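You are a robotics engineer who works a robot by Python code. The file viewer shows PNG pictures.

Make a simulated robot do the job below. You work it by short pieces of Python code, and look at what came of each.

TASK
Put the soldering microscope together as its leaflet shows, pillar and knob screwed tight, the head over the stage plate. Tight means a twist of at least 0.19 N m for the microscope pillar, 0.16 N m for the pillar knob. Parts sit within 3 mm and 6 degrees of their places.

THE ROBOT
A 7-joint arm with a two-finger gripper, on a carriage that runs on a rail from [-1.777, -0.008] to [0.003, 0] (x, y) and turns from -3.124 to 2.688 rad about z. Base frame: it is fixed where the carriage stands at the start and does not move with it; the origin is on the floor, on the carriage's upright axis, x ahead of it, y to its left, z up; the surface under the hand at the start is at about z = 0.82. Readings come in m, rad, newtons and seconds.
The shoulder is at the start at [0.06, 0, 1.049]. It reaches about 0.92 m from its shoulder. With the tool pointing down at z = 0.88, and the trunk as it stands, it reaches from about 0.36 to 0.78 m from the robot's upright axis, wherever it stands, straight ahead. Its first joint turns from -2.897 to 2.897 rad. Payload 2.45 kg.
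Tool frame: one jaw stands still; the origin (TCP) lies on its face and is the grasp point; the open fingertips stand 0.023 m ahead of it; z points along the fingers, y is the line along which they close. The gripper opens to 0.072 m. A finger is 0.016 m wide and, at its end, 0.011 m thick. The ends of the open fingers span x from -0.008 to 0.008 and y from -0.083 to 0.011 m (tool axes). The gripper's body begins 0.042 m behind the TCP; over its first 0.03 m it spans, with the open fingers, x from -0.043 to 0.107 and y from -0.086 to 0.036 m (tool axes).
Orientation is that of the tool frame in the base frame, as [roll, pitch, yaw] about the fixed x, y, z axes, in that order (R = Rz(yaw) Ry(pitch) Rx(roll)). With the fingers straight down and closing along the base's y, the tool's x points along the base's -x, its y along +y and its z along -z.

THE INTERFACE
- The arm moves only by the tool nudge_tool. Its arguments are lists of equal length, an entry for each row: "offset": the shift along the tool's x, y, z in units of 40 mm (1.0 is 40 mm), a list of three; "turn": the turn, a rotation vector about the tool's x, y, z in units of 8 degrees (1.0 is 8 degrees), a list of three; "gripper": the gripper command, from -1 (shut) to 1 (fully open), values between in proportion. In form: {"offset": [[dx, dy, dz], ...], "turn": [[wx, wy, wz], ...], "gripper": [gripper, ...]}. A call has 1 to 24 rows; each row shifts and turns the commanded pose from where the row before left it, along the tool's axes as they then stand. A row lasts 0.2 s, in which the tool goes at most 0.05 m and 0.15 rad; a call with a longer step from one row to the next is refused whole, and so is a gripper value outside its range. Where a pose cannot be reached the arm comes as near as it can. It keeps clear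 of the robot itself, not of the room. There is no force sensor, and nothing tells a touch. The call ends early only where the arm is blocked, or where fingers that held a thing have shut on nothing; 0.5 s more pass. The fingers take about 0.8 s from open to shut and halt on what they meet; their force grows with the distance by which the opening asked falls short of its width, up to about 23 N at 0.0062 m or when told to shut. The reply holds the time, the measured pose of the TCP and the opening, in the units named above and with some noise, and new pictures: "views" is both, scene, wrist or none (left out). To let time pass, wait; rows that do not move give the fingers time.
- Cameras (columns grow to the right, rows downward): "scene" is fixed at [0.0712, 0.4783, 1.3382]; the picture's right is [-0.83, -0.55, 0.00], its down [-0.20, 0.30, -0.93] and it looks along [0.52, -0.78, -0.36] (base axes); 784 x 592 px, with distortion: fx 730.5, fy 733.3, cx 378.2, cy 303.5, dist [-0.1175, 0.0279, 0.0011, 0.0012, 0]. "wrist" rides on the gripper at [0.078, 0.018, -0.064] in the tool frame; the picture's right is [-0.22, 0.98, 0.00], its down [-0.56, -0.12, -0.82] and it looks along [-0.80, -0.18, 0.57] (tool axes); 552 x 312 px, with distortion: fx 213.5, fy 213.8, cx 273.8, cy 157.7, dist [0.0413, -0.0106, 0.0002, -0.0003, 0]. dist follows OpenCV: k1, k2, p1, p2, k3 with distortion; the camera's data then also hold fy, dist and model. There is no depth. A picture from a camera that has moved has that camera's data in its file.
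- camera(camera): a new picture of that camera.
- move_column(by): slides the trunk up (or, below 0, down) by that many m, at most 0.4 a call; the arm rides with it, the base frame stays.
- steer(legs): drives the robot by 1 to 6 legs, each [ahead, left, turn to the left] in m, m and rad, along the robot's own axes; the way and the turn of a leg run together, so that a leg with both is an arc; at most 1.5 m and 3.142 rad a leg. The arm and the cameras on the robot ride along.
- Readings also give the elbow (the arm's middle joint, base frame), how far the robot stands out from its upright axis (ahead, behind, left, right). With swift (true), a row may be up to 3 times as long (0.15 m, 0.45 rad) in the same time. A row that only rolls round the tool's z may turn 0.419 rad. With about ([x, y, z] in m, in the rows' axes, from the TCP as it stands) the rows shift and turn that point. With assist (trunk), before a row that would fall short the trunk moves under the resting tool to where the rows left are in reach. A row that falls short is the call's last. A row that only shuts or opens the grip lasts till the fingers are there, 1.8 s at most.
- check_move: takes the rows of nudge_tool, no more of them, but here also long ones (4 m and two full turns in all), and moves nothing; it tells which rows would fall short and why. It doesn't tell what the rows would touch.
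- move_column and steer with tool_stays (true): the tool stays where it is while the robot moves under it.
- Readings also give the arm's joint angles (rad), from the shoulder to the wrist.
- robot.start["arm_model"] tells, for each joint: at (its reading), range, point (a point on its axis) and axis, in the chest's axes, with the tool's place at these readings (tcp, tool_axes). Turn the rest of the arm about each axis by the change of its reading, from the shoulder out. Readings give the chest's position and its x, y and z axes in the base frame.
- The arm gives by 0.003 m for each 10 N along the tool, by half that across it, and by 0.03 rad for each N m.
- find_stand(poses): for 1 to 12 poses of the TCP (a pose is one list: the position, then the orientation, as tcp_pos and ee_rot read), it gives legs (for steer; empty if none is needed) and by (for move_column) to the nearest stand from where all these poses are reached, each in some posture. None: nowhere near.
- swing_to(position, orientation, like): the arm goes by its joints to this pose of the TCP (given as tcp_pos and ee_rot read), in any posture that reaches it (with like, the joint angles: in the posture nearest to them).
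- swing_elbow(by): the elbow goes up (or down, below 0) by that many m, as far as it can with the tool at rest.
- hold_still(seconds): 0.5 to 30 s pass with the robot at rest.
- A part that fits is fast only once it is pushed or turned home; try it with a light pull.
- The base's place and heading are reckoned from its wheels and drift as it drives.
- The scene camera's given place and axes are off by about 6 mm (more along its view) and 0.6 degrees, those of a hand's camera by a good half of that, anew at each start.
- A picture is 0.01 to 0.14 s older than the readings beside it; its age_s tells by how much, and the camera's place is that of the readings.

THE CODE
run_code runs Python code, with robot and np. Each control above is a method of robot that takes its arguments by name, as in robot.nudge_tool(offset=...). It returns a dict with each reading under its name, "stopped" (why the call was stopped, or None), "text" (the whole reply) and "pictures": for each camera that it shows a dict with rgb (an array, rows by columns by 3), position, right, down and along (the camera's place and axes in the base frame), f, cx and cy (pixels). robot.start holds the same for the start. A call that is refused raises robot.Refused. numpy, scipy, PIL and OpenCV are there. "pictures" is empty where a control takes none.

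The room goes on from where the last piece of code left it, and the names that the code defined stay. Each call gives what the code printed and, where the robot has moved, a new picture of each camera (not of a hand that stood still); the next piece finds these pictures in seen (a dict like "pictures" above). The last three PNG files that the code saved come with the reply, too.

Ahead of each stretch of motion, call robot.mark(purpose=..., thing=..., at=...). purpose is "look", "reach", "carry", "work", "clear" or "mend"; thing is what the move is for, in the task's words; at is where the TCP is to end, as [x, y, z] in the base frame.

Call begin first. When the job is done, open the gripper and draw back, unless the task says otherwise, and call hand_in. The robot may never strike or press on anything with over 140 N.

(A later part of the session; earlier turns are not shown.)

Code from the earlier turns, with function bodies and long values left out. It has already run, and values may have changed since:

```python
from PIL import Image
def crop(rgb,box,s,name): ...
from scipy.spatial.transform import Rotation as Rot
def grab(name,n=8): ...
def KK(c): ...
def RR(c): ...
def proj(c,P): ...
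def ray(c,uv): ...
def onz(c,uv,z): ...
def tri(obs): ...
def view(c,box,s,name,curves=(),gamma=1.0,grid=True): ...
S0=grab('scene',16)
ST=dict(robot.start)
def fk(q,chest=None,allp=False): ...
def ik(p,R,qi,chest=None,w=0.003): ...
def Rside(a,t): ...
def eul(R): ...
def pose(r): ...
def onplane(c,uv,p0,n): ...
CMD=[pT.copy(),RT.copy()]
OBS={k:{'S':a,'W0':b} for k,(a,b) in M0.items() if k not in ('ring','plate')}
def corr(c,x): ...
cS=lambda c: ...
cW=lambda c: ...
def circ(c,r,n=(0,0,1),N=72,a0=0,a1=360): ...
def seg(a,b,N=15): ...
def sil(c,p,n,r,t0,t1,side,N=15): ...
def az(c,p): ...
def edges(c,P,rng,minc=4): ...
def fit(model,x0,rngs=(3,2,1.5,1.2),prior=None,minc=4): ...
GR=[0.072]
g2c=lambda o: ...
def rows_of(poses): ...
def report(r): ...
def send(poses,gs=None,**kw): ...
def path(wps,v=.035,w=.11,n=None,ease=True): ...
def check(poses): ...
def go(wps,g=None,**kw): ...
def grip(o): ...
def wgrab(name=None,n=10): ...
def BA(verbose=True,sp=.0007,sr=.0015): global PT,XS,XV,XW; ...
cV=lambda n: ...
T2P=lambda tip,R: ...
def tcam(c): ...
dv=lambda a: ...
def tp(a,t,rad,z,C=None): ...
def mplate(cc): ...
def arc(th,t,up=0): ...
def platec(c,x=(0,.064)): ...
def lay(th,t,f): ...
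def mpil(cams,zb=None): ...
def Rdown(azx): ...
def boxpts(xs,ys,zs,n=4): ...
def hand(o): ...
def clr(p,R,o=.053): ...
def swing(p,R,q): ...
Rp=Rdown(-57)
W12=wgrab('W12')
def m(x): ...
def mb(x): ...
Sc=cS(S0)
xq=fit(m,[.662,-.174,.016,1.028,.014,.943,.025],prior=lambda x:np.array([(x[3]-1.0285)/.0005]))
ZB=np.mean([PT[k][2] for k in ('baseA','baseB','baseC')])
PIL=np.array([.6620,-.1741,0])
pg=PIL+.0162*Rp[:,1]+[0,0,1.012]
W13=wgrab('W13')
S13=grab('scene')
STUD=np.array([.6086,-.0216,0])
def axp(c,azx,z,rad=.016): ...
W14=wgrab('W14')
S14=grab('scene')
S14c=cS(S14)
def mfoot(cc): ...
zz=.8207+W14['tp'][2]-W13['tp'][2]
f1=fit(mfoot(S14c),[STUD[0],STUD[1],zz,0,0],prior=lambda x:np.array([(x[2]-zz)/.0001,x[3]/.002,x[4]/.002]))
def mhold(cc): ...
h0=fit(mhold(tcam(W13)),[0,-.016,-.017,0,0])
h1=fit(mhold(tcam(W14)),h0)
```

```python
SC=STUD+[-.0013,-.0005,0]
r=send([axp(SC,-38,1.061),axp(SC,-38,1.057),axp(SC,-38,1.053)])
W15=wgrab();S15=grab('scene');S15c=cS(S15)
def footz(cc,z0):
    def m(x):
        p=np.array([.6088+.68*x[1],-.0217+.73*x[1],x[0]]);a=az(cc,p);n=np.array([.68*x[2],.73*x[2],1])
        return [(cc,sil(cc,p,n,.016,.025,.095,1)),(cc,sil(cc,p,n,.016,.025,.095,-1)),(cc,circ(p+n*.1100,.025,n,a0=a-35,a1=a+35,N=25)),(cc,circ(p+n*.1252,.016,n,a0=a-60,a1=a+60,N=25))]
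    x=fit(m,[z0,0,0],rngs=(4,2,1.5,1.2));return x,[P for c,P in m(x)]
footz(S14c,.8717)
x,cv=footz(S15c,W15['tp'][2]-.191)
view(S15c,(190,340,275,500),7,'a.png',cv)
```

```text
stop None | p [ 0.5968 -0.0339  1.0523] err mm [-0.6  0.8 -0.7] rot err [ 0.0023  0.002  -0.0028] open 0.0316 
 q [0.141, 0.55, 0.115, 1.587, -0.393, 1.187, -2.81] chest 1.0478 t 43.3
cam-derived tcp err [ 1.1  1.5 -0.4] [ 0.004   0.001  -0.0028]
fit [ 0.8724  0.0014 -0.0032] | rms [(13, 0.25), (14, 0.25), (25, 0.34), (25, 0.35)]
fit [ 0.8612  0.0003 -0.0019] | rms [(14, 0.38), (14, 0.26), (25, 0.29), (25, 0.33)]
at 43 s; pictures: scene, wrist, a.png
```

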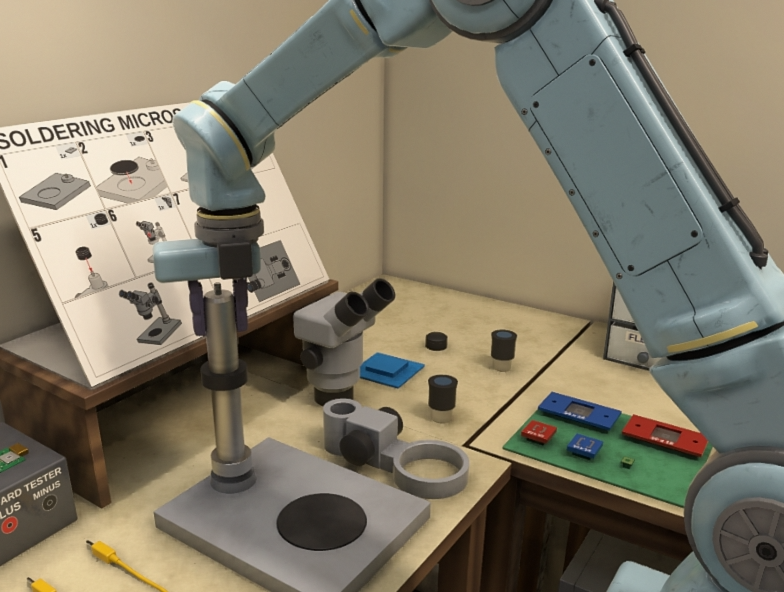

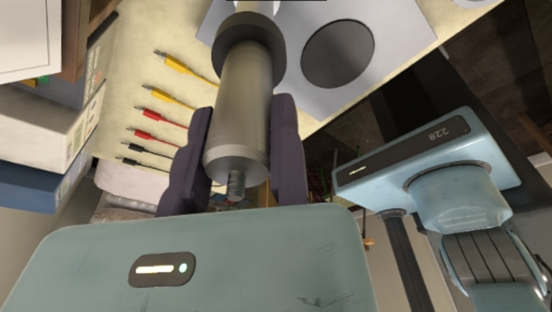

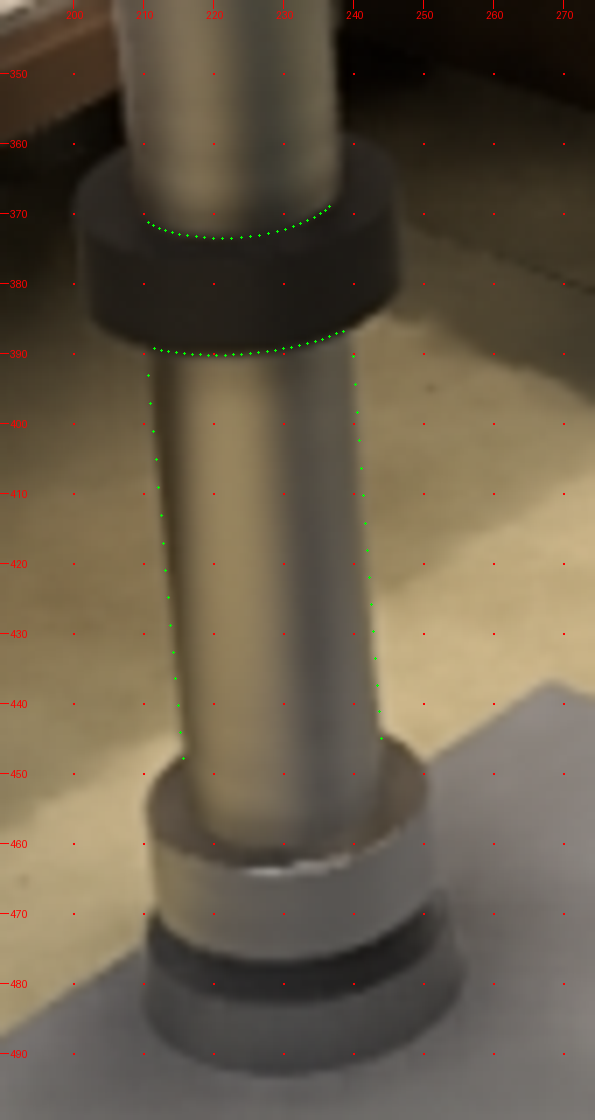

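```python
robot.mark(purpose='work',thing='microscope pillar',at=axp(SC,-38,1.0465)[0].tolist())
r=send([axp(SC,-38,1.0495),axp(SC,-38,1.0465)])
W16=wgrab();S16=grab('scene');S16c=cS(S16)
x,cv=footz(S16c,W16['tp'][2]-.191);h1=fit(mhold(tcam(W16)),h0)
view(S16c,(190,340,275,500),7,'a.png',cv)
```

```text
stop None | p [ 0.5969 -0.0339  1.0523] err mm [-0.5  0.8  5.8] rot err [ 0.0023  0.002  -0.0048] open 0.0316 
 q [0.143, 0.552, 0.115, 1.583, -0.393, 1.187, -2.808] chest 1.0488 t 43.9
cam-derived tcp err [1.1 1.5 6. ] [ 0.0042  0.0008 -0.0033]
fit [ 0.8613  0.0003 -0.0018] | rms [(14, 0.26), (14, 0.24), (25, 0.3), (25, 0.29)]
fit [ 0.0005 -0.0159 -0.0176  0.0054  0.003 ] | rms [(28, 0.12), (10, 0.32), (11, 0.31), (30, 0.24), (15, 0.32)]
at 44 s; pictures: scene, wrist, a.png
```

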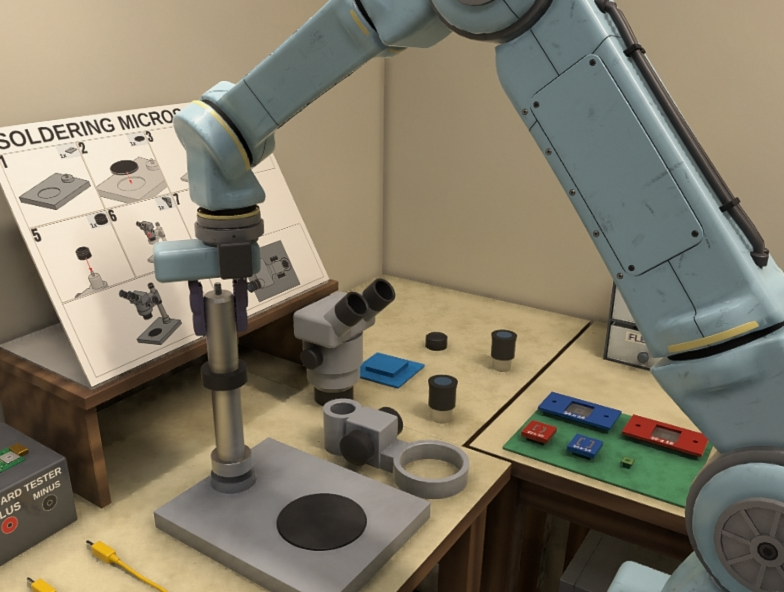

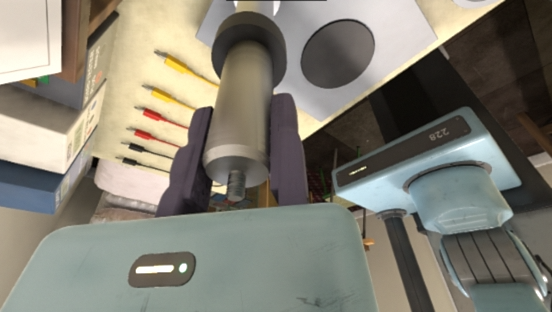

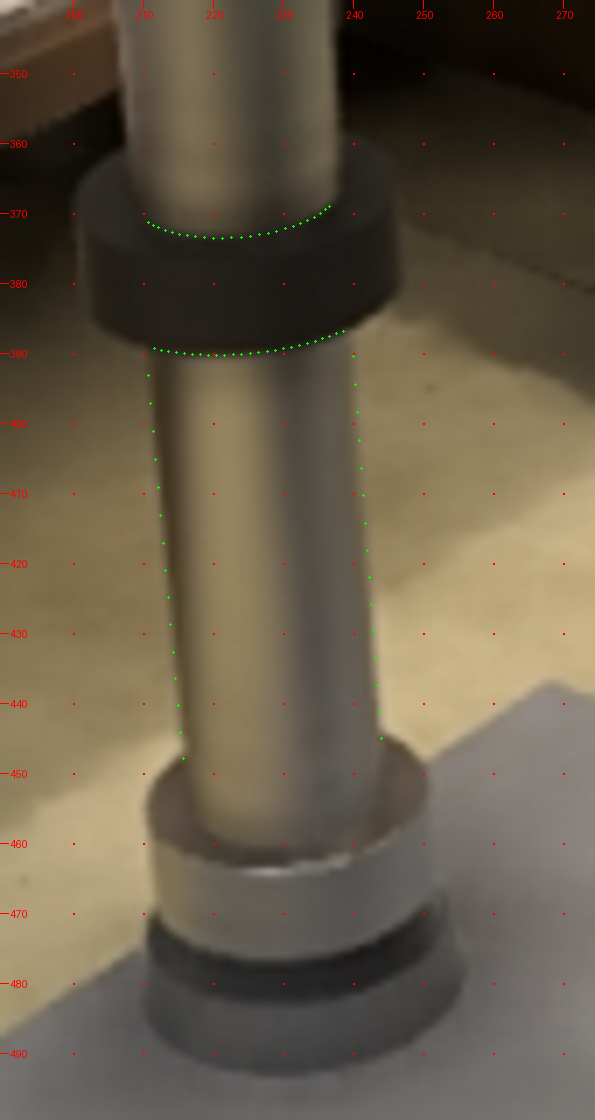

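```python
HOLD=np.array([.0006,-.0159,0])
def axh(c,azx,z):
    R=Rdown(azx);return (np.array([c[0],c[1],z])-R@HOLD,R)
AZ=[-38.]
def turn(c,az1,z1,step=20,z0=None,g=None,chk=True):
    z0=CMD[0][2] if z0 is None else z0
    n=max(1,int(np.ceil(abs(az1-AZ[0])/step)))
    u=np.ones(n+1 if n>2 else n)
    if n>2: u[0]=u[-1]=.5
    u=np.cumsum(u)/u.sum()
    ps=[axh(c,AZ[0]+(az1-AZ[0])*s,z0+(z1-z0)*s) for s in u]
    if chk:
        t=check(ps)
        if t!='every row is in reach': print(t);raise Exception('unreachable')
    r=send(ps,None if g is None else [g]*len(ps));AZ[0]=az1;return r
SC=np.array([.6083,-.0219,0])
robot.mark(purpose='work',thing='microscope pillar',at=axh(SC,-198,1.0485)[0].tolist())
r=turn(SC,-198,1.0487,z0=1.0500)
W17=wgrab('W17');S17=grab('scene');S17c=cS(S17)
x,cv=footz(S17c,W17['tp'][2]-.191);h1=fit(mhold(tcam(W17)),h0)
```

```text
Traceback (most recent call last):
  File "code38", line 19, in <module>
    r=turn(SC,-198,1.0487,z0=1.0500)
  File "code38", line 16, in turn
    r=send(ps,None if g is None else [g]*len(ps));AZ[0]=az1;return r
  File "code14", line 16, in send
    r=robot.nudge_tool(offset=off,turn=tr,gripper=[g2c(g) for g in gs],**kw)
Refused: row 1 steps farther than a row can; nothing moved
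at 44 s; pictures: scene, wrist
```

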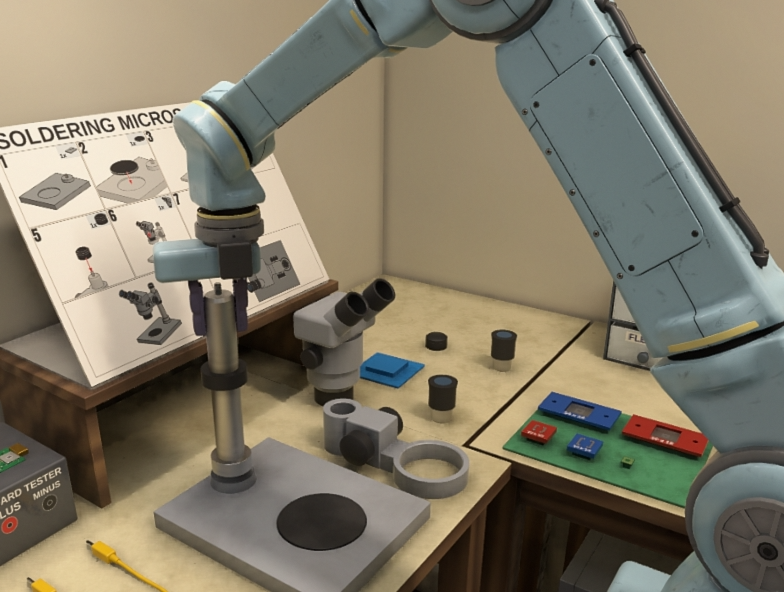

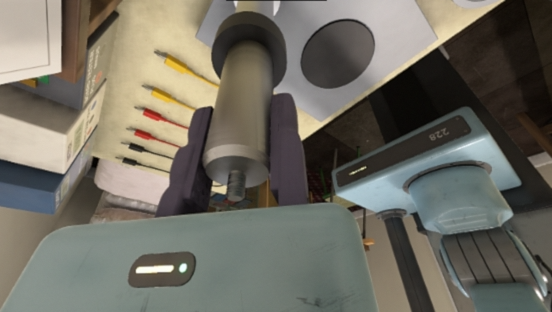

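```python
def turn(c,az1,z1=None,step=20,z0=None,g=None,pre=None,post=None):
    z0=CMD[0][2] if z0 is None else z0; z1=z0 if z1 is None else z1
    tot=az1-AZ[0];sg=np.sign(tot)
    if abs(tot)<=17:
        n=max(1,int(np.ceil(abs(tot)/min(step,8.5))));ds=[tot/n]*n
    else:
        e=min(8,step);n=int(np.ceil((abs(tot)-2*e)/step));ds=[e*sg]+[(tot-2*e*sg)/n]*n+[e*sg]
    azs=AZ[0]+np.cumsum(ds);zs=[z0]*(len(ds)-1)+[z1] if step>8.5 else np.linspace(z0,z1,len(ds))
    ps=[axh(c,a,z) for a,z in zip(azs,zs)];g=GR[0] if g is None else g;gs=[g]*len(ps)
    t=check(ps)
    if t!='every row is in reach': print(t);raise Exception('unreachable')
    p,R=CMD;off=[];tr=[]
    for (pp,Rr),d in zip(ps,ds):
        o=R.T@(pp+Rr@HOLD-p-R@HOLD)/.04;o[np.abs(o)<1e-7]=0;off.append(o.tolist());tr.append([0,0,float(-d/8)]);p,R=pp,Rr
    r=robot.nudge_tool(offset=off,turn=tr,gripper=[g2c(x) for x in gs],about=HOLD.tolist())
    CMD[0],CMD[1]=p.copy(),R.copy();GR[0]=g;ST.update(r);report(r);AZ[0]=az1
    if r['stopped'] or 'short' in r['text']: print(r['text'])
    return r
try: r=turn(SC,-198,1.0487,z0=1.0493);FAST=True
except robot.Refused as e:
    print(e);FAST=False;r=turn(SC,-198,1.0487,z0=1.050,step=8.4)
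W17=wgrab('W17');S17=grab('scene');S17c=cS(S17)
x,cv=footz(S17c,W17['tp'][2]-.191);h1=fit(mhold(tcam(W17)),h0)
```

```text
row 2 steps farther than a row can; nothing moved
stop None | p [ 0.6136 -0.0087  1.0528] err mm [-0.2 -1.7  4.1] rot err [-0.0034 -0.002  -0.0034] open 0.0316 
 q [-0.363, 0.651, -0.599, 1.524, 0.037, 1.279, -0.363] chest 1.0488 t 48.3
cam-derived tcp err [-0.3 -0.2  2.3] [-0.0037 -0.0015 -0.0038]
fit [ 0.8605  0.0004 -0.0024] | rms [(14, 0.38), (14, 0.27), (25, 0.34), (24, 0.42)]
fit [ 0.0005 -0.016  -0.0176  0.0054  0.0028] | rms [(28, 0.28), (10, 0.34), (11, 0.31), (30, 0.24), (15, 0.31)]
at 48 s; pictures: scene, wrist
```

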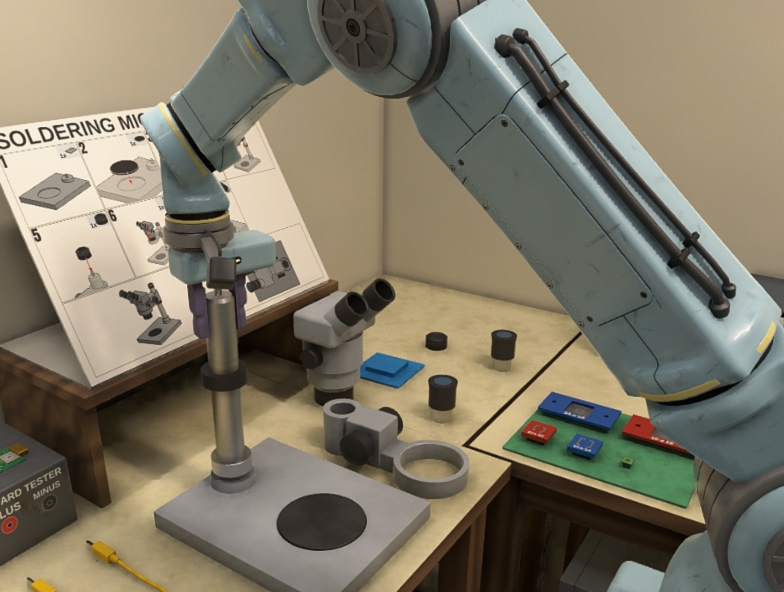

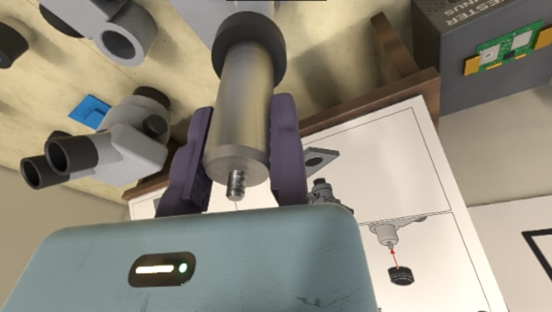

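```python
robot.mark(purpose='work',thing='microscope pillar',at=axh(SC,-398,1.0488)[0].tolist())
r=turn(SC,-398,1.0488,z0=1.0496,step=8.4)
def pillar_state():
    w_=wgrab();s_=cS(grab('scene'))
    h=fit(mhold(tcam(w_)),h0);print('top z by wrist',w_['tp'][2]-h[2])
    x,cv=footz(s_,w_['tp'][2]-h[2]-.2085);view(s_,(140,340,440,592),4,'a.png',cv+[np.array([PT[k] for k in ('baseA','baseB','baseC')])]);return w_,s_
W18,S18=pillar_state()
```

```text
stop None | p [ 0.5962 -0.0347  1.0513] err mm [-1.8 -0.6  2.5] rot err [0.0011 0.0004 0.0002] open 0.0316 
 q [-0.675, 1.141, -1.576, 1.588, 0.529, 1.906, 2.279] chest 1.0488 t 53.5
cam-derived tcp err [-0.   0.8  0.9] [ 0.0005 -0.0008 -0.0008]
fit [ 0.0006 -0.0159 -0.0177  0.0013  0.0024] | rms [(28, 0.09), (10, 0.36), (11, 0.27), (30, 0.21), (15, 0.38)]
top z by wrist 1.0681567199598263
fit [ 0.8596  0.0006 -0.0047] | rms [(14, 0.36), (15, 0.37), (25, 0.31), (24, 0.39)]
at 53 s; pictures: scene, wrist, a.png
```

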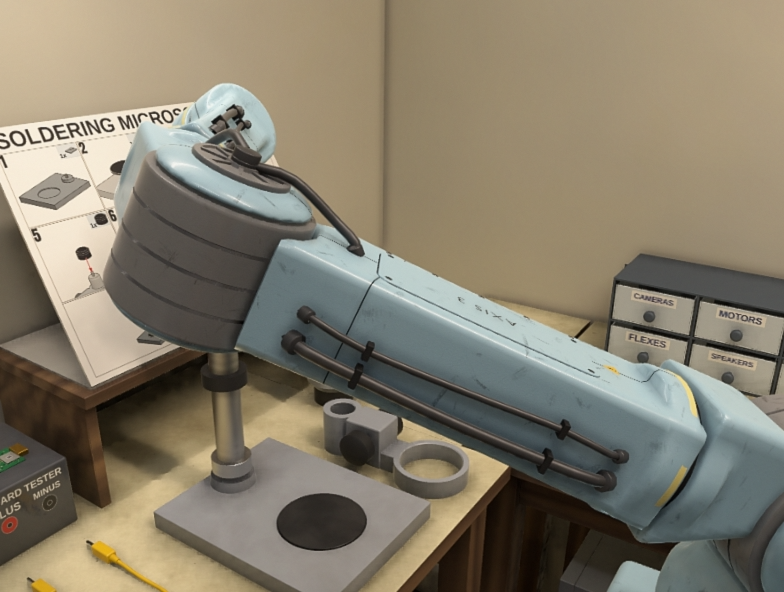

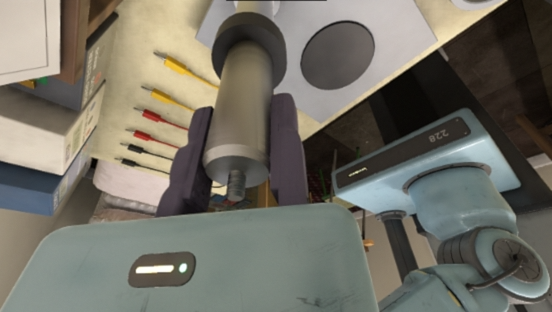

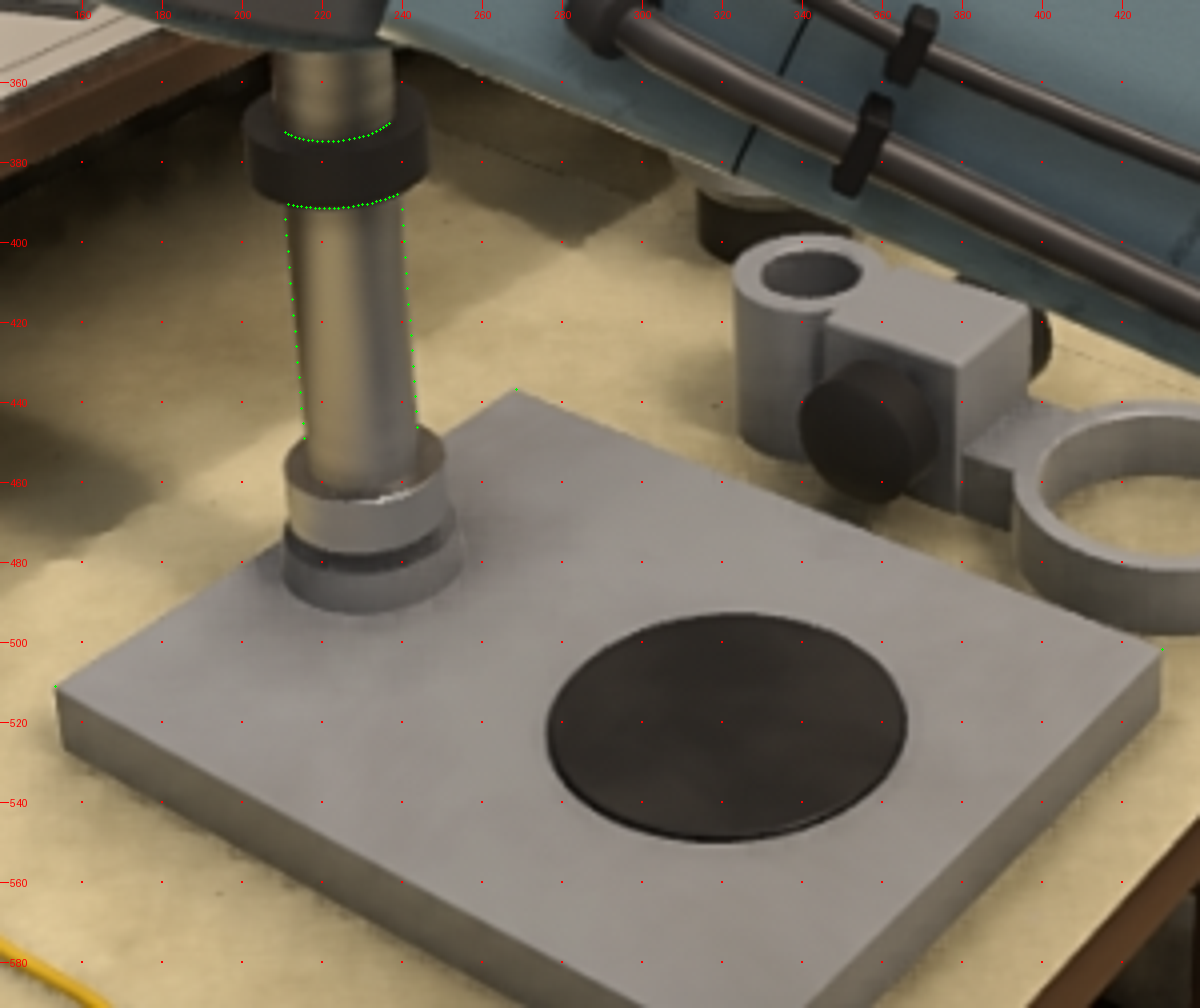

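```python
print(ST['elbow'])
def rewind(c,az1,z,op,gap=.004,step=18):
    tot=az1-AZ[0];n=int(np.ceil(abs(tot)/step))+1
    u=np.ones(n);u[0]=.4;u[-1]=.4;u=np.cumsum(u)/u.sum()
    ps=[(CMD[0],CMD[1])]
    for i,s in enumerate(u):
        p,R=axh(c,AZ[0]+tot*s,z);ps.append((p+R[:,1]*(gap if i<n-1 else gap*.4),R))
    ps.append(axh(c,az1,z))
    t=check(ps)
    if t!='every row is in reach': print(t);raise Exception('unreachable')
    r=send(ps,[op]*len(ps),swift=True);AZ[0]=az1;print('elbow',r['elbow']);return r
robot.mark(purpose='reach',thing='microscope pillar',at=axh(SC,-38,1.0503)[0].tolist())
r=rewind(SC,-38,1.0503,.042)
W19,S19=pillar_state()
```

```text
[0.3712, 0.2024, 1.2157]
stop None | p [ 0.5972 -0.0347  1.0502] err mm [-0.8 -0.6 -0.1] rot err [ 0.0008 -0.0032  0.0052] open 0.0415 
 q [0.148, 0.555, 0.124, 1.59, -0.396, 1.171, -2.805] chest 1.0495 t 58.6
elbow [0.303, -0.0299, 1.3796]
cam-derived tcp err [ 1.3  0.7 -0.1] [ 0.0035 -0.0055  0.0053]
fit [-0.0004 -0.0162 -0.0182  0.0025  0.0054] | rms [(28, 0.16), (10, 0.35), (11, 0.32), (30, 0.26), (14, 0.4)]
top z by wrist 1.0684001283106355
fit [ 0.8596  0.0006 -0.0051] | rms [(14, 0.35), (15, 0.37), (25, 0.31), (25, 0.31)]
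at 59 s; pictures: scene, wrist, a.png
```

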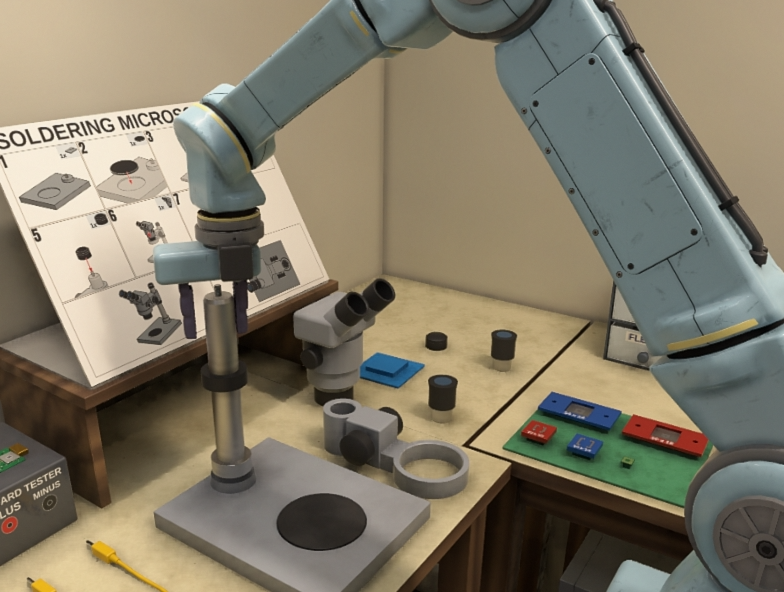

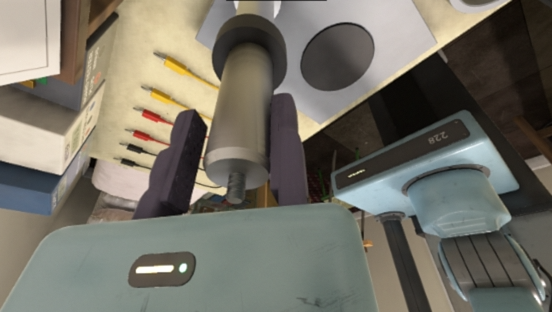

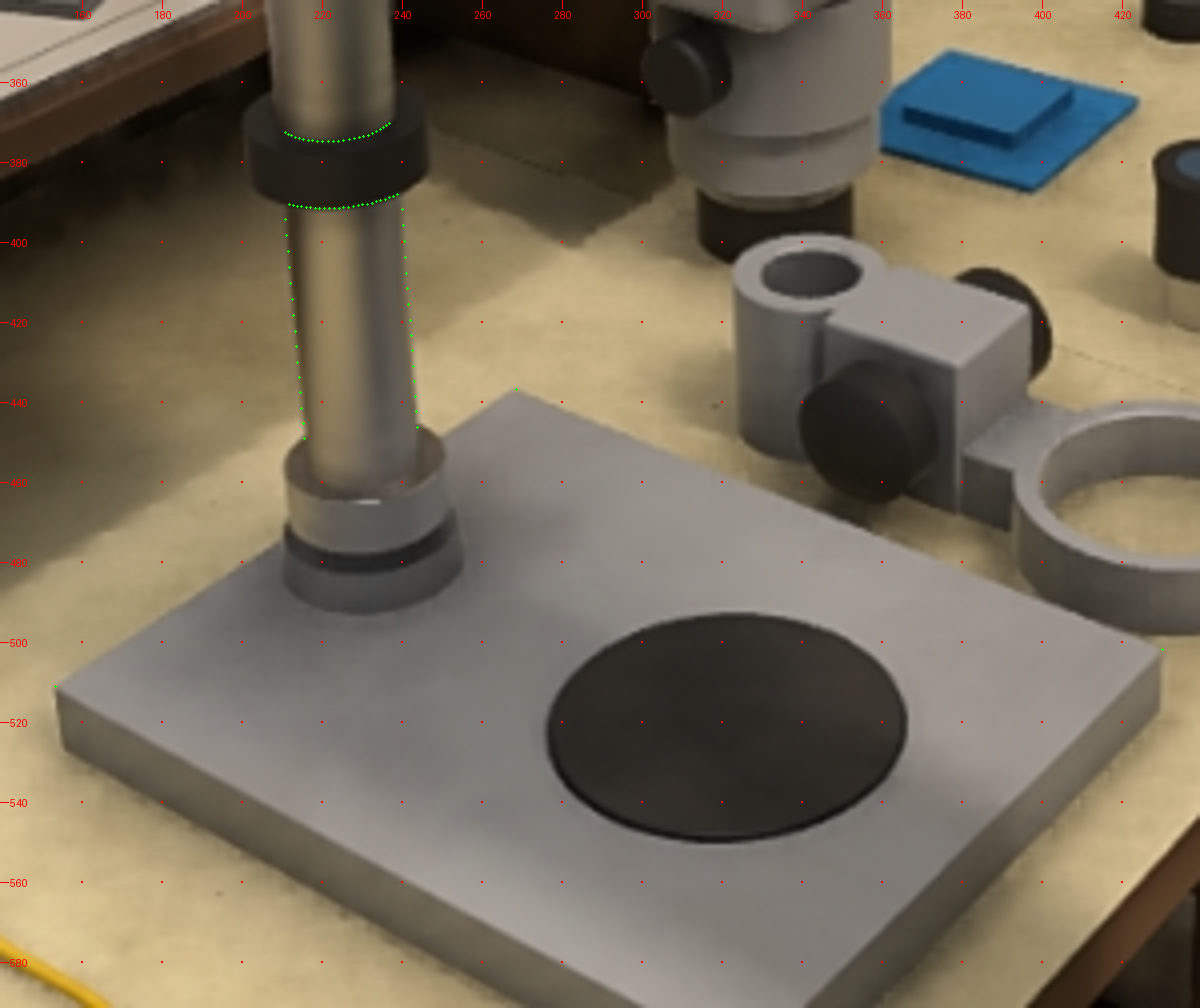

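```python
HOLD=np.array([.0,-.016,0]);SC=np.array([.6085,-.0217,0])
def stroke(z,g,a1=-218,a2=-398):
    robot.mark(purpose='work',thing='microscope pillar',at=axh(SC,a2,z-.002)[0].tolist())
    grip(g);turn(SC,a1,z-.0013,z0=z-.0004,step=8.4);turn(SC,a2,z-.0022,step=8.4)
stroke(1.0503,.0285)
W20,S20=pillar_state()
robot.mark(purpose='reach',thing='microscope pillar',at=axh(SC,-38,1.0486)[0].tolist())
r=rewind(SC,-38,1.0486,.042)
stroke(1.0486,.0285)
W21,S21=pillar_state()
view(S21,(200,440,265,500),14,'b.png',gamma=.7)
```

```text
stop None | p [ 0.5972 -0.0346  1.0502] err mm [-0.8 -0.5 -0.1] rot err [-0.0003 -0.001  -0.0008] open 0.0315 
 q [0.145, 0.557, 0.122, 1.588, -0.4, 1.175, -2.8] chest 1.0495 t 59.5
stop None | p [ 0.6177 -0.0102  1.05  ] err mm [-0.7 -1.1  1. ] rot err [-0.0005  0.0004 -0.0014] open 0.0315 
 q [-0.4, 0.686, -0.679, 1.51, 0.094, 1.309, -0.077] chest 1.0492 t 64.3
stop None | p [ 0.5988 -0.0348  1.05  ] err mm [ 0.2 -0.5  1.9] rot err [ 0.0003 -0.0003  0.0022] open 0.0315 
 q [-0.675, 1.138, -1.564, 1.588, 0.532, 1.892, 2.288] chest 1.0491 t 69.0
cam-derived tcp err [0.7 1.4 0.5] [ 0.0022 -0.0007  0.0008]
fit [-0.0006 -0.016  -0.018   0.0019  0.003 ] | rms [(28, 0.18), (10, 0.37), (11, 0.27), (30, 0.27), (14, 0.32)]
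top z by wrist 1.06731676646446
fit [ 0.8578  0.0004 -0.0005] | rms [(14, 0.38), (14, 0.25), (25, 0.36), (23, 0.53)]
stop None | p [ 0.5988 -0.0346  1.0503] err mm [ 0.2 -0.3  1.7] rot err [-0.0014 -0.0027  0.0002] open 0.0418 
 q [0.147, 0.555, 0.124, 1.585, -0.403, 1.178, -2.8] chest 1.0494 t 74.3
elbow [0.3041, -0.031, 1.3732]
stop None | p [ 0.5989 -0.0346  1.0503] err mm [ 0.3 -0.3  1.7] rot err [-0.0014 -0.0027  0.0022] open 0.0315 
 q [0.148, 0.555, 0.124, 1.585, -0.403, 1.178, -2.801] chest 1.0494 t 75.1
stop None | p [ 0.6188 -0.0096  1.0494] err mm [ 0.4 -0.5  2.1] rot err [ 0.0017  0.0012 -0.0004] open 0.0315 
 q [-0.394, 0.682, -0.67, 1.506, 0.086, 1.311, -0.073] chest 1.0492 t 79.9
stop None | p [ 0.5994 -0.0343  1.0488] err mm [0.8 0.  2.4] rot err [ 0.0013 -0.001  -0.0038] open 0.0315 
 q [-0.674, 1.138, -1.564, 1.588, 0.532, 1.89, 2.297] chest 1.0497 t 84.9
cam-derived tcp err [0.2 2.  3.1] [ 0.0002 -0.0009 -0.0068]
fit [-0.0005 -0.0159 -0.0163  0.0001  0.0021] | rms [(29, 0.13), (10, 0.38), (11, 0.24), (30, 0.25), (15, 0.44)]
top z by wrist 1.0654781648816394
fit [0.856  0.0004 0.0008] | rms [(14, 0.36), (14, 0.25), (25, 0.36), (24, 0.48)]
at 85 s; pictures: scene, wrist, a.png, b.png
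```

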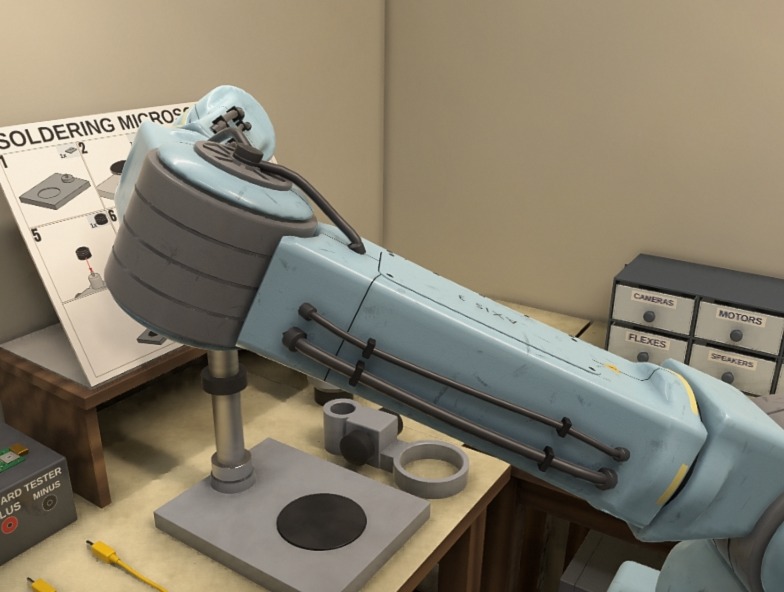

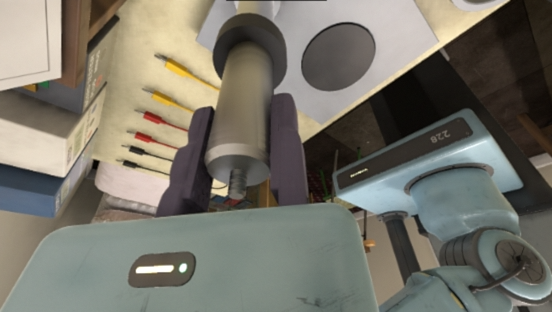

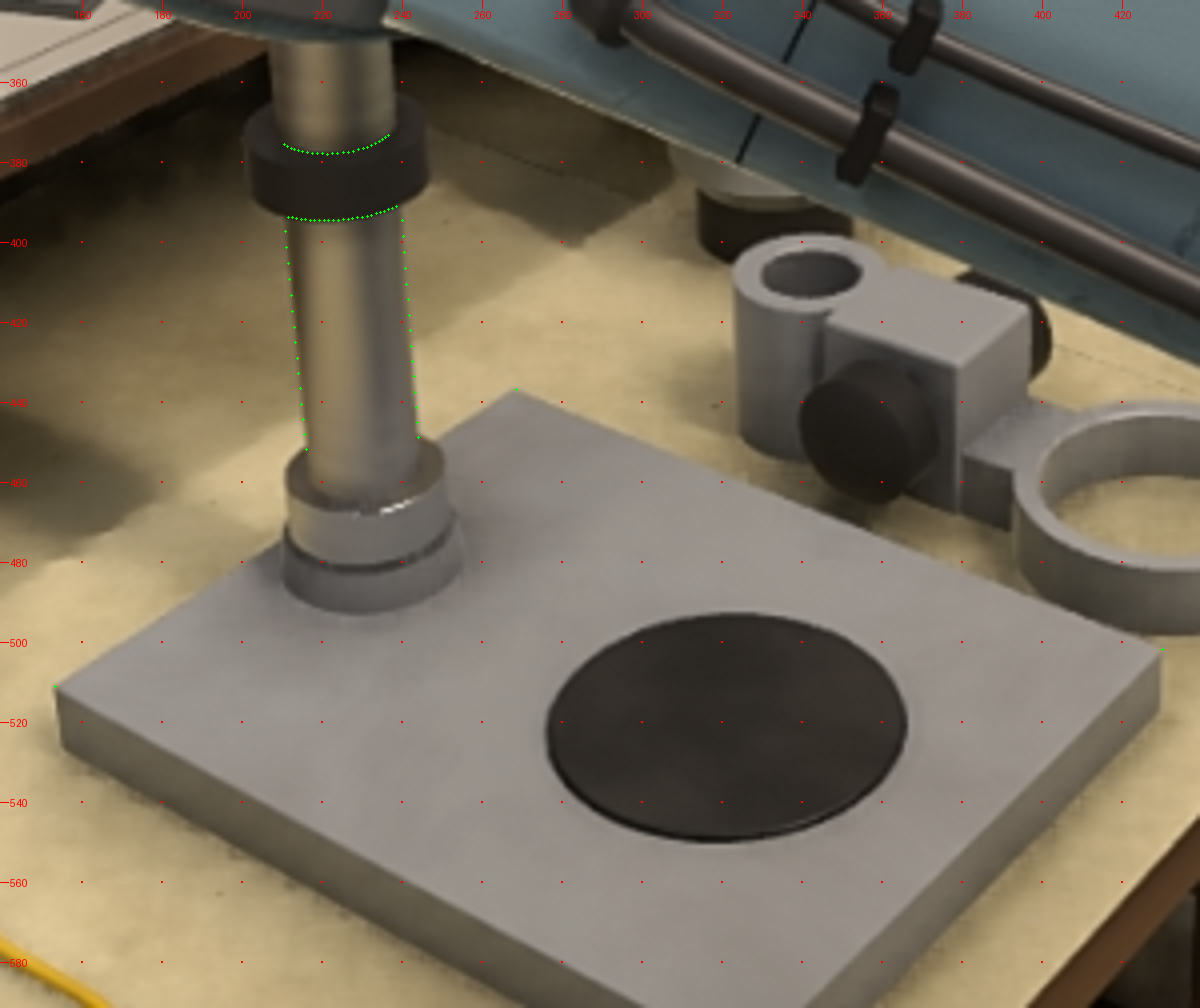

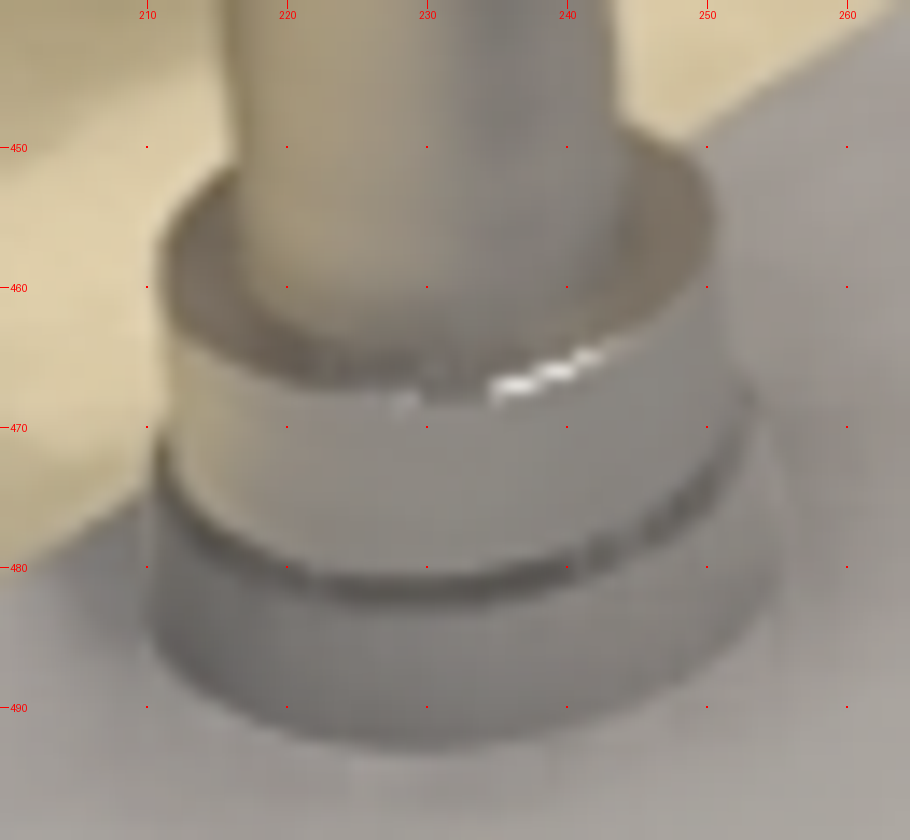

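```python
robot.mark(purpose='reach',thing='microscope pillar',at=axh(SC,-38,1.0466)[0].tolist())
r=rewind(SC,-38,1.0466,.042)
robot.mark(purpose='work',thing='microscope pillar',at=axh(SC,-398,1.0446)[0].tolist())
grip(.028);W22,S22=pillar_state()
turn(SC,-218,1.0455,z0=1.0463,step=8.4);W23,S23=pillar_state()
def yawerr(w_): return Rot.from_matrix(w_['tR']@w_['cmd'][1].T).as_rotvec()[2]
if yawerr(W23)<.007:
    turn(SC,-398,1.0446,step=8.4);W24,S24=pillar_state()
def strip(ws,box,s,name,gamma=.7):
    ims=[np.array(Image.fromarray(((w['rgb']/255.)**gamma*255).astype(np.uint8)).crop(box).resize(((box[2]-box[0])*s,(box[3]-box[1])*s),Image.BICUBIC)) for w in ws];Image.fromarray(np.hstack(ims)).save(name)
strip([W22,W23,W24],(200,110,275,210),7,'b.png')
strip([S22,S23,S24],(205,445,260,500),9,'c.png')
```

```text
stop None | p [ 0.5991 -0.0347  1.0498] err mm [ 0.5 -0.4  3.2] rot err [-0.0024  0.0044  0.0042] open 0.0416 
 q [0.147, 0.559, 0.124, 1.583, -0.407, 1.183, -2.805] chest 1.0495 t 90.0
elbow [0.3076, -0.0279, 1.3727]
stop None | p [ 0.5991 -0.0346  1.0498] err mm [ 0.5 -0.3  3.2] rot err [-0.0025 -0.0006 -0.0018] open 0.0318 
 q [0.147, 0.557, 0.124, 1.585, -0.403, 1.18, -2.798] chest 1.0495 t 90.7
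cam-derived tcp err [1.3 0.8 3.2] [-0.0001 -0.0002 -0.0032]
fit [-0.0011 -0.0158 -0.0149  0.0016  0.0004] | rms [(28, 0.14), (10, 0.35), (11, 0.28), (30, 0.27), (14, 0.26)]
top z by wrist 1.0646852136620875
fit [ 0.856   0.0005 -0.0013] | rms [(14, 0.29), (14, 0.23), (25, 0.36), (25, 0.4)]
stop None | p [ 0.6177 -0.0109  1.0496] err mm [-0.7 -1.8  4.1] rot err [ 0.0017  0.0012 -0.0024] open 0.0318 
 q [-0.396, 0.682, -0.674, 1.511, 0.089, 1.306, -0.07] chest 1.0495 t 95.5
cam-derived tcp err [-1.4  1.4  4. ] [-0.001   0.0016 -0.0046]
fit [-0.0012 -0.0159 -0.0148  0.0024  0.0013] | rms [(28, 0.16), (10, 0.37), (11, 0.25), (30, 0.28), (14, 0.2)]
top z by wrist 1.0643362612861558
fit [0.8551 0.0003 0.0012] | rms [(14, 0.36), (14, 0.25), (25, 0.29), (23, 0.45)]
stop None | p [ 0.5989 -0.0343  1.0492] err mm [0.3 0.  4.6] rot err [-0.0017 -0.0012  0.0002] open 0.0318 
 q [-0.675, 1.134, -1.56, 1.59, 0.532, 1.881, 2.293] chest 1.0498 t 100.5
cam-derived tcp err [1.  1.1 4.6] [ 0.0001 -0.0011  0.0018]
fit [-0.0006 -0.0159 -0.0146 -0.0007  0.0008] | rms [(28, 0.19), (10, 0.3), (11, 0.22), (30, 0.23), (14, 0.33)]
top z by wrist 1.0637984795868327
fit [ 0.8542  0.0004 -0.0001] | rms [(14, 0.31), (14, 0.26), (25, 0.32), (24, 0.44)]
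at 101 s; pictures: scene, wrist, a.png, b.png, c.png
```

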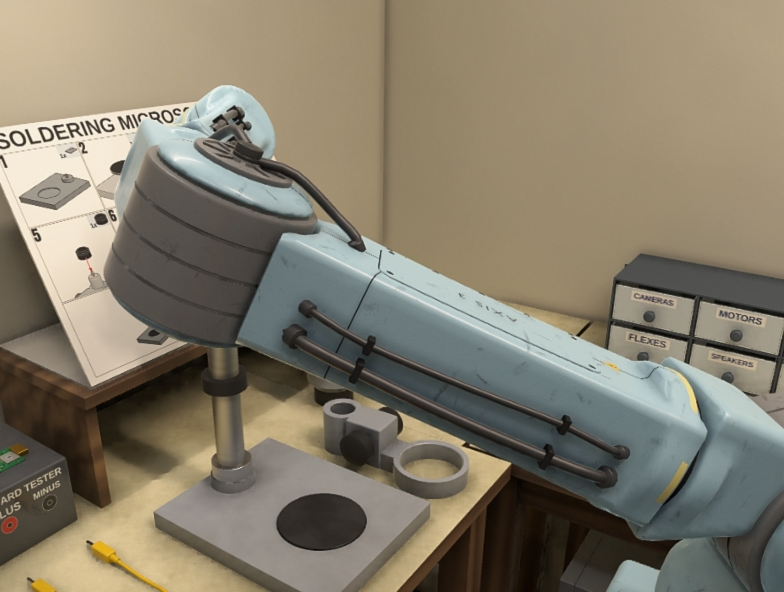

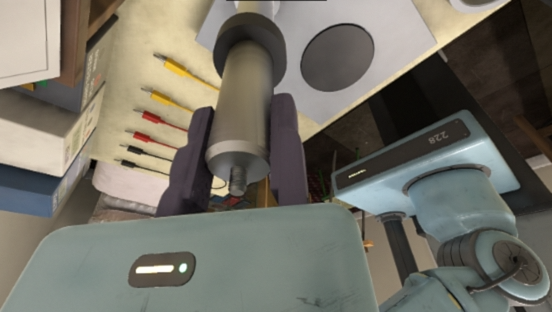

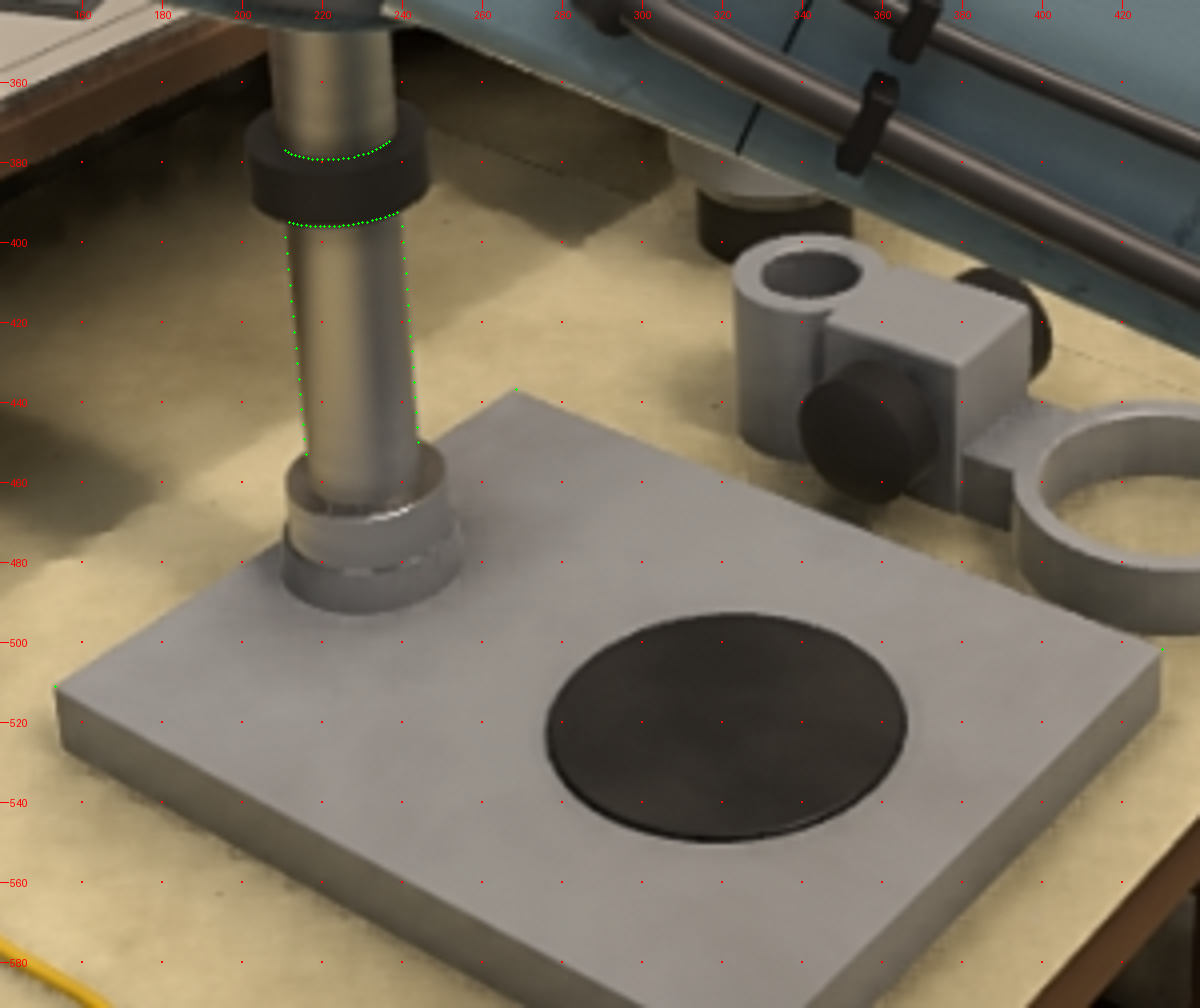

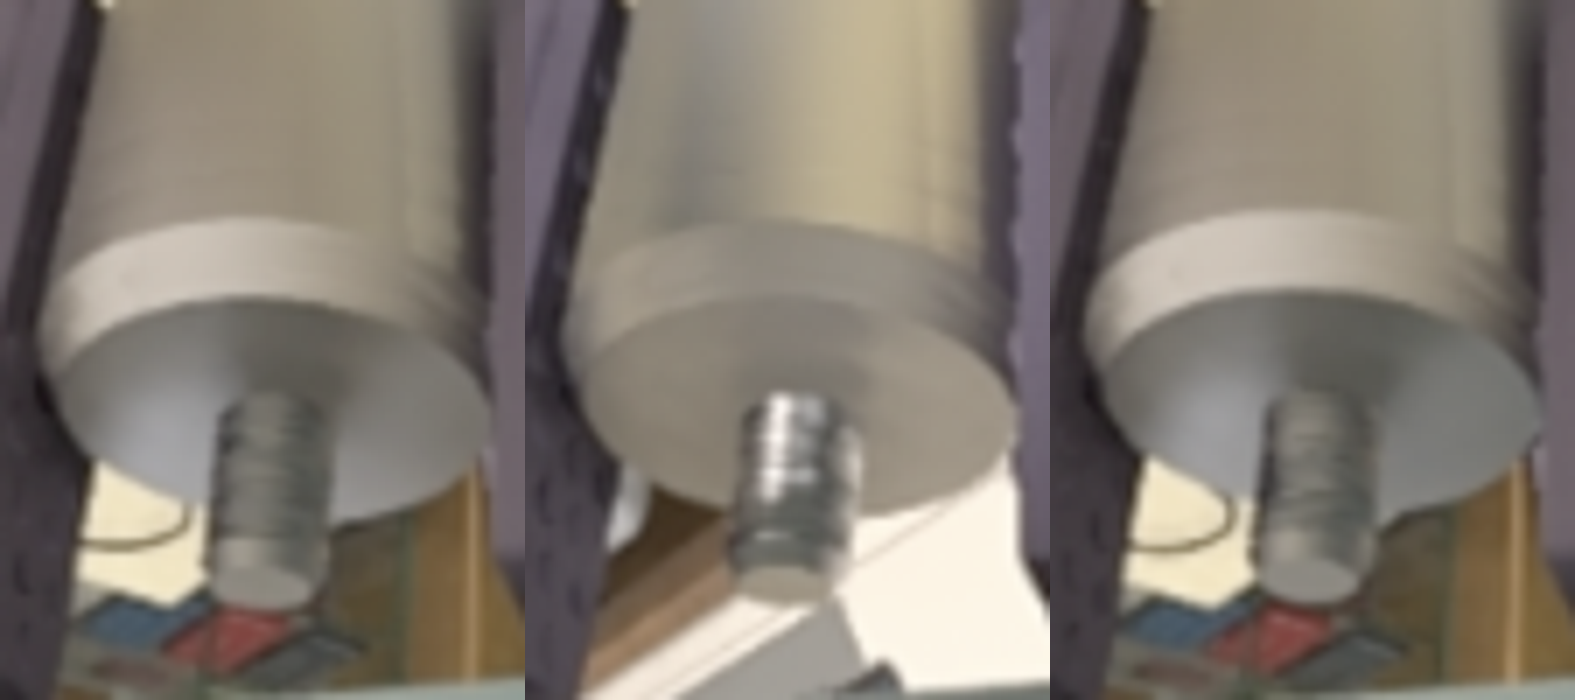

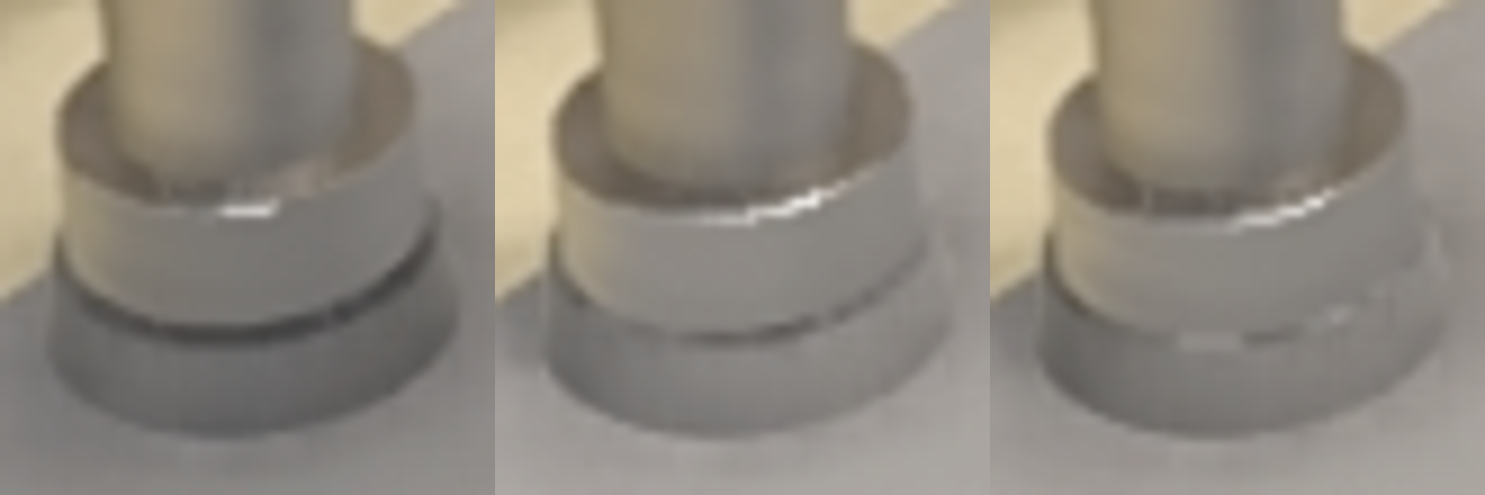

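```python
CMD[0][2]=1.0497
robot.mark(purpose='reach',thing='microscope pillar',at=axh(SC,-50,1.0455)[0].tolist())
r=rewind(SC,-50,1.0455,.042)
robot.mark(purpose='work',thing='microscope pillar',at=axh(SC,-180,1.044)[0].tolist())
grip(.028);W25,S25=pillar_state()
turn(SC,-110,z0=1.044,step=8.4);W26,S26=pillar_state()
strip([W25,W26],(200,110,275,210),7,'b.png')
```

```text
stop None | p [ 0.5952 -0.032   1.0458] err mm [-1.  -0.   0.3] rot err [0.0027 0.003  0.0067] open 0.0418 
 q [0.122, 0.555, 0.091, 1.602, -0.374, 1.161, -2.606] chest 1.0496 t 105.6
elbow [0.3051, -0.0268, 1.3744]
stop None | p [ 0.5953 -0.032   1.0458] err mm [-0.9 -0.   0.3] rot err [-0.0004  0.0005  0.0037] open 0.0317 
 q [0.12, 0.555, 0.091, 1.602, -0.374, 1.157, -2.601] chest 1.0496 t 106.4
cam-derived tcp err [0.1 0.3 0.3] [ 0.001  -0.0027  0.0024]
fit [-0.0003 -0.0159 -0.0176  0.0003  0.0018] | rms [(30, 0.18), (10, 0.37), (11, 0.26), (30, 0.24), (13, 0.38)]
top z by wrist 1.0633679123512672
fit [ 0.8542  0.0005 -0.0014] | rms [(14, 0.4), (14, 0.25), (25, 0.31), (24, 0.43)]
stop None | p [ 0.5921 -0.0164  1.0447] err mm [-1.4 -0.2  0.7] rot err [ 0.0004 -0.0018  0.0079] open 0.0317 
 q [-0.091, 0.553, -0.18, 1.618, -0.201, 1.15, -1.669] chest 1.0498 t 108.6
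cam-derived tcp err [0.4 0.2 0.1] [ 0.0009 -0.0009  0.0058]
fit [-0.     -0.0159 -0.0188  0.0026  0.0018] | rms [(28, 0.15), (10, 0.29), (11, 0.32), (30, 0.26), (15, 0.14)]
top z by wrist 1.063190628305976
fit [ 0.8542  0.0004 -0.0004] | rms [(14, 0.38), (14, 0.25), (25, 0.3), (25, 0.41)]
at 109 s; pictures: scene, wrist, a.png, b.png
```

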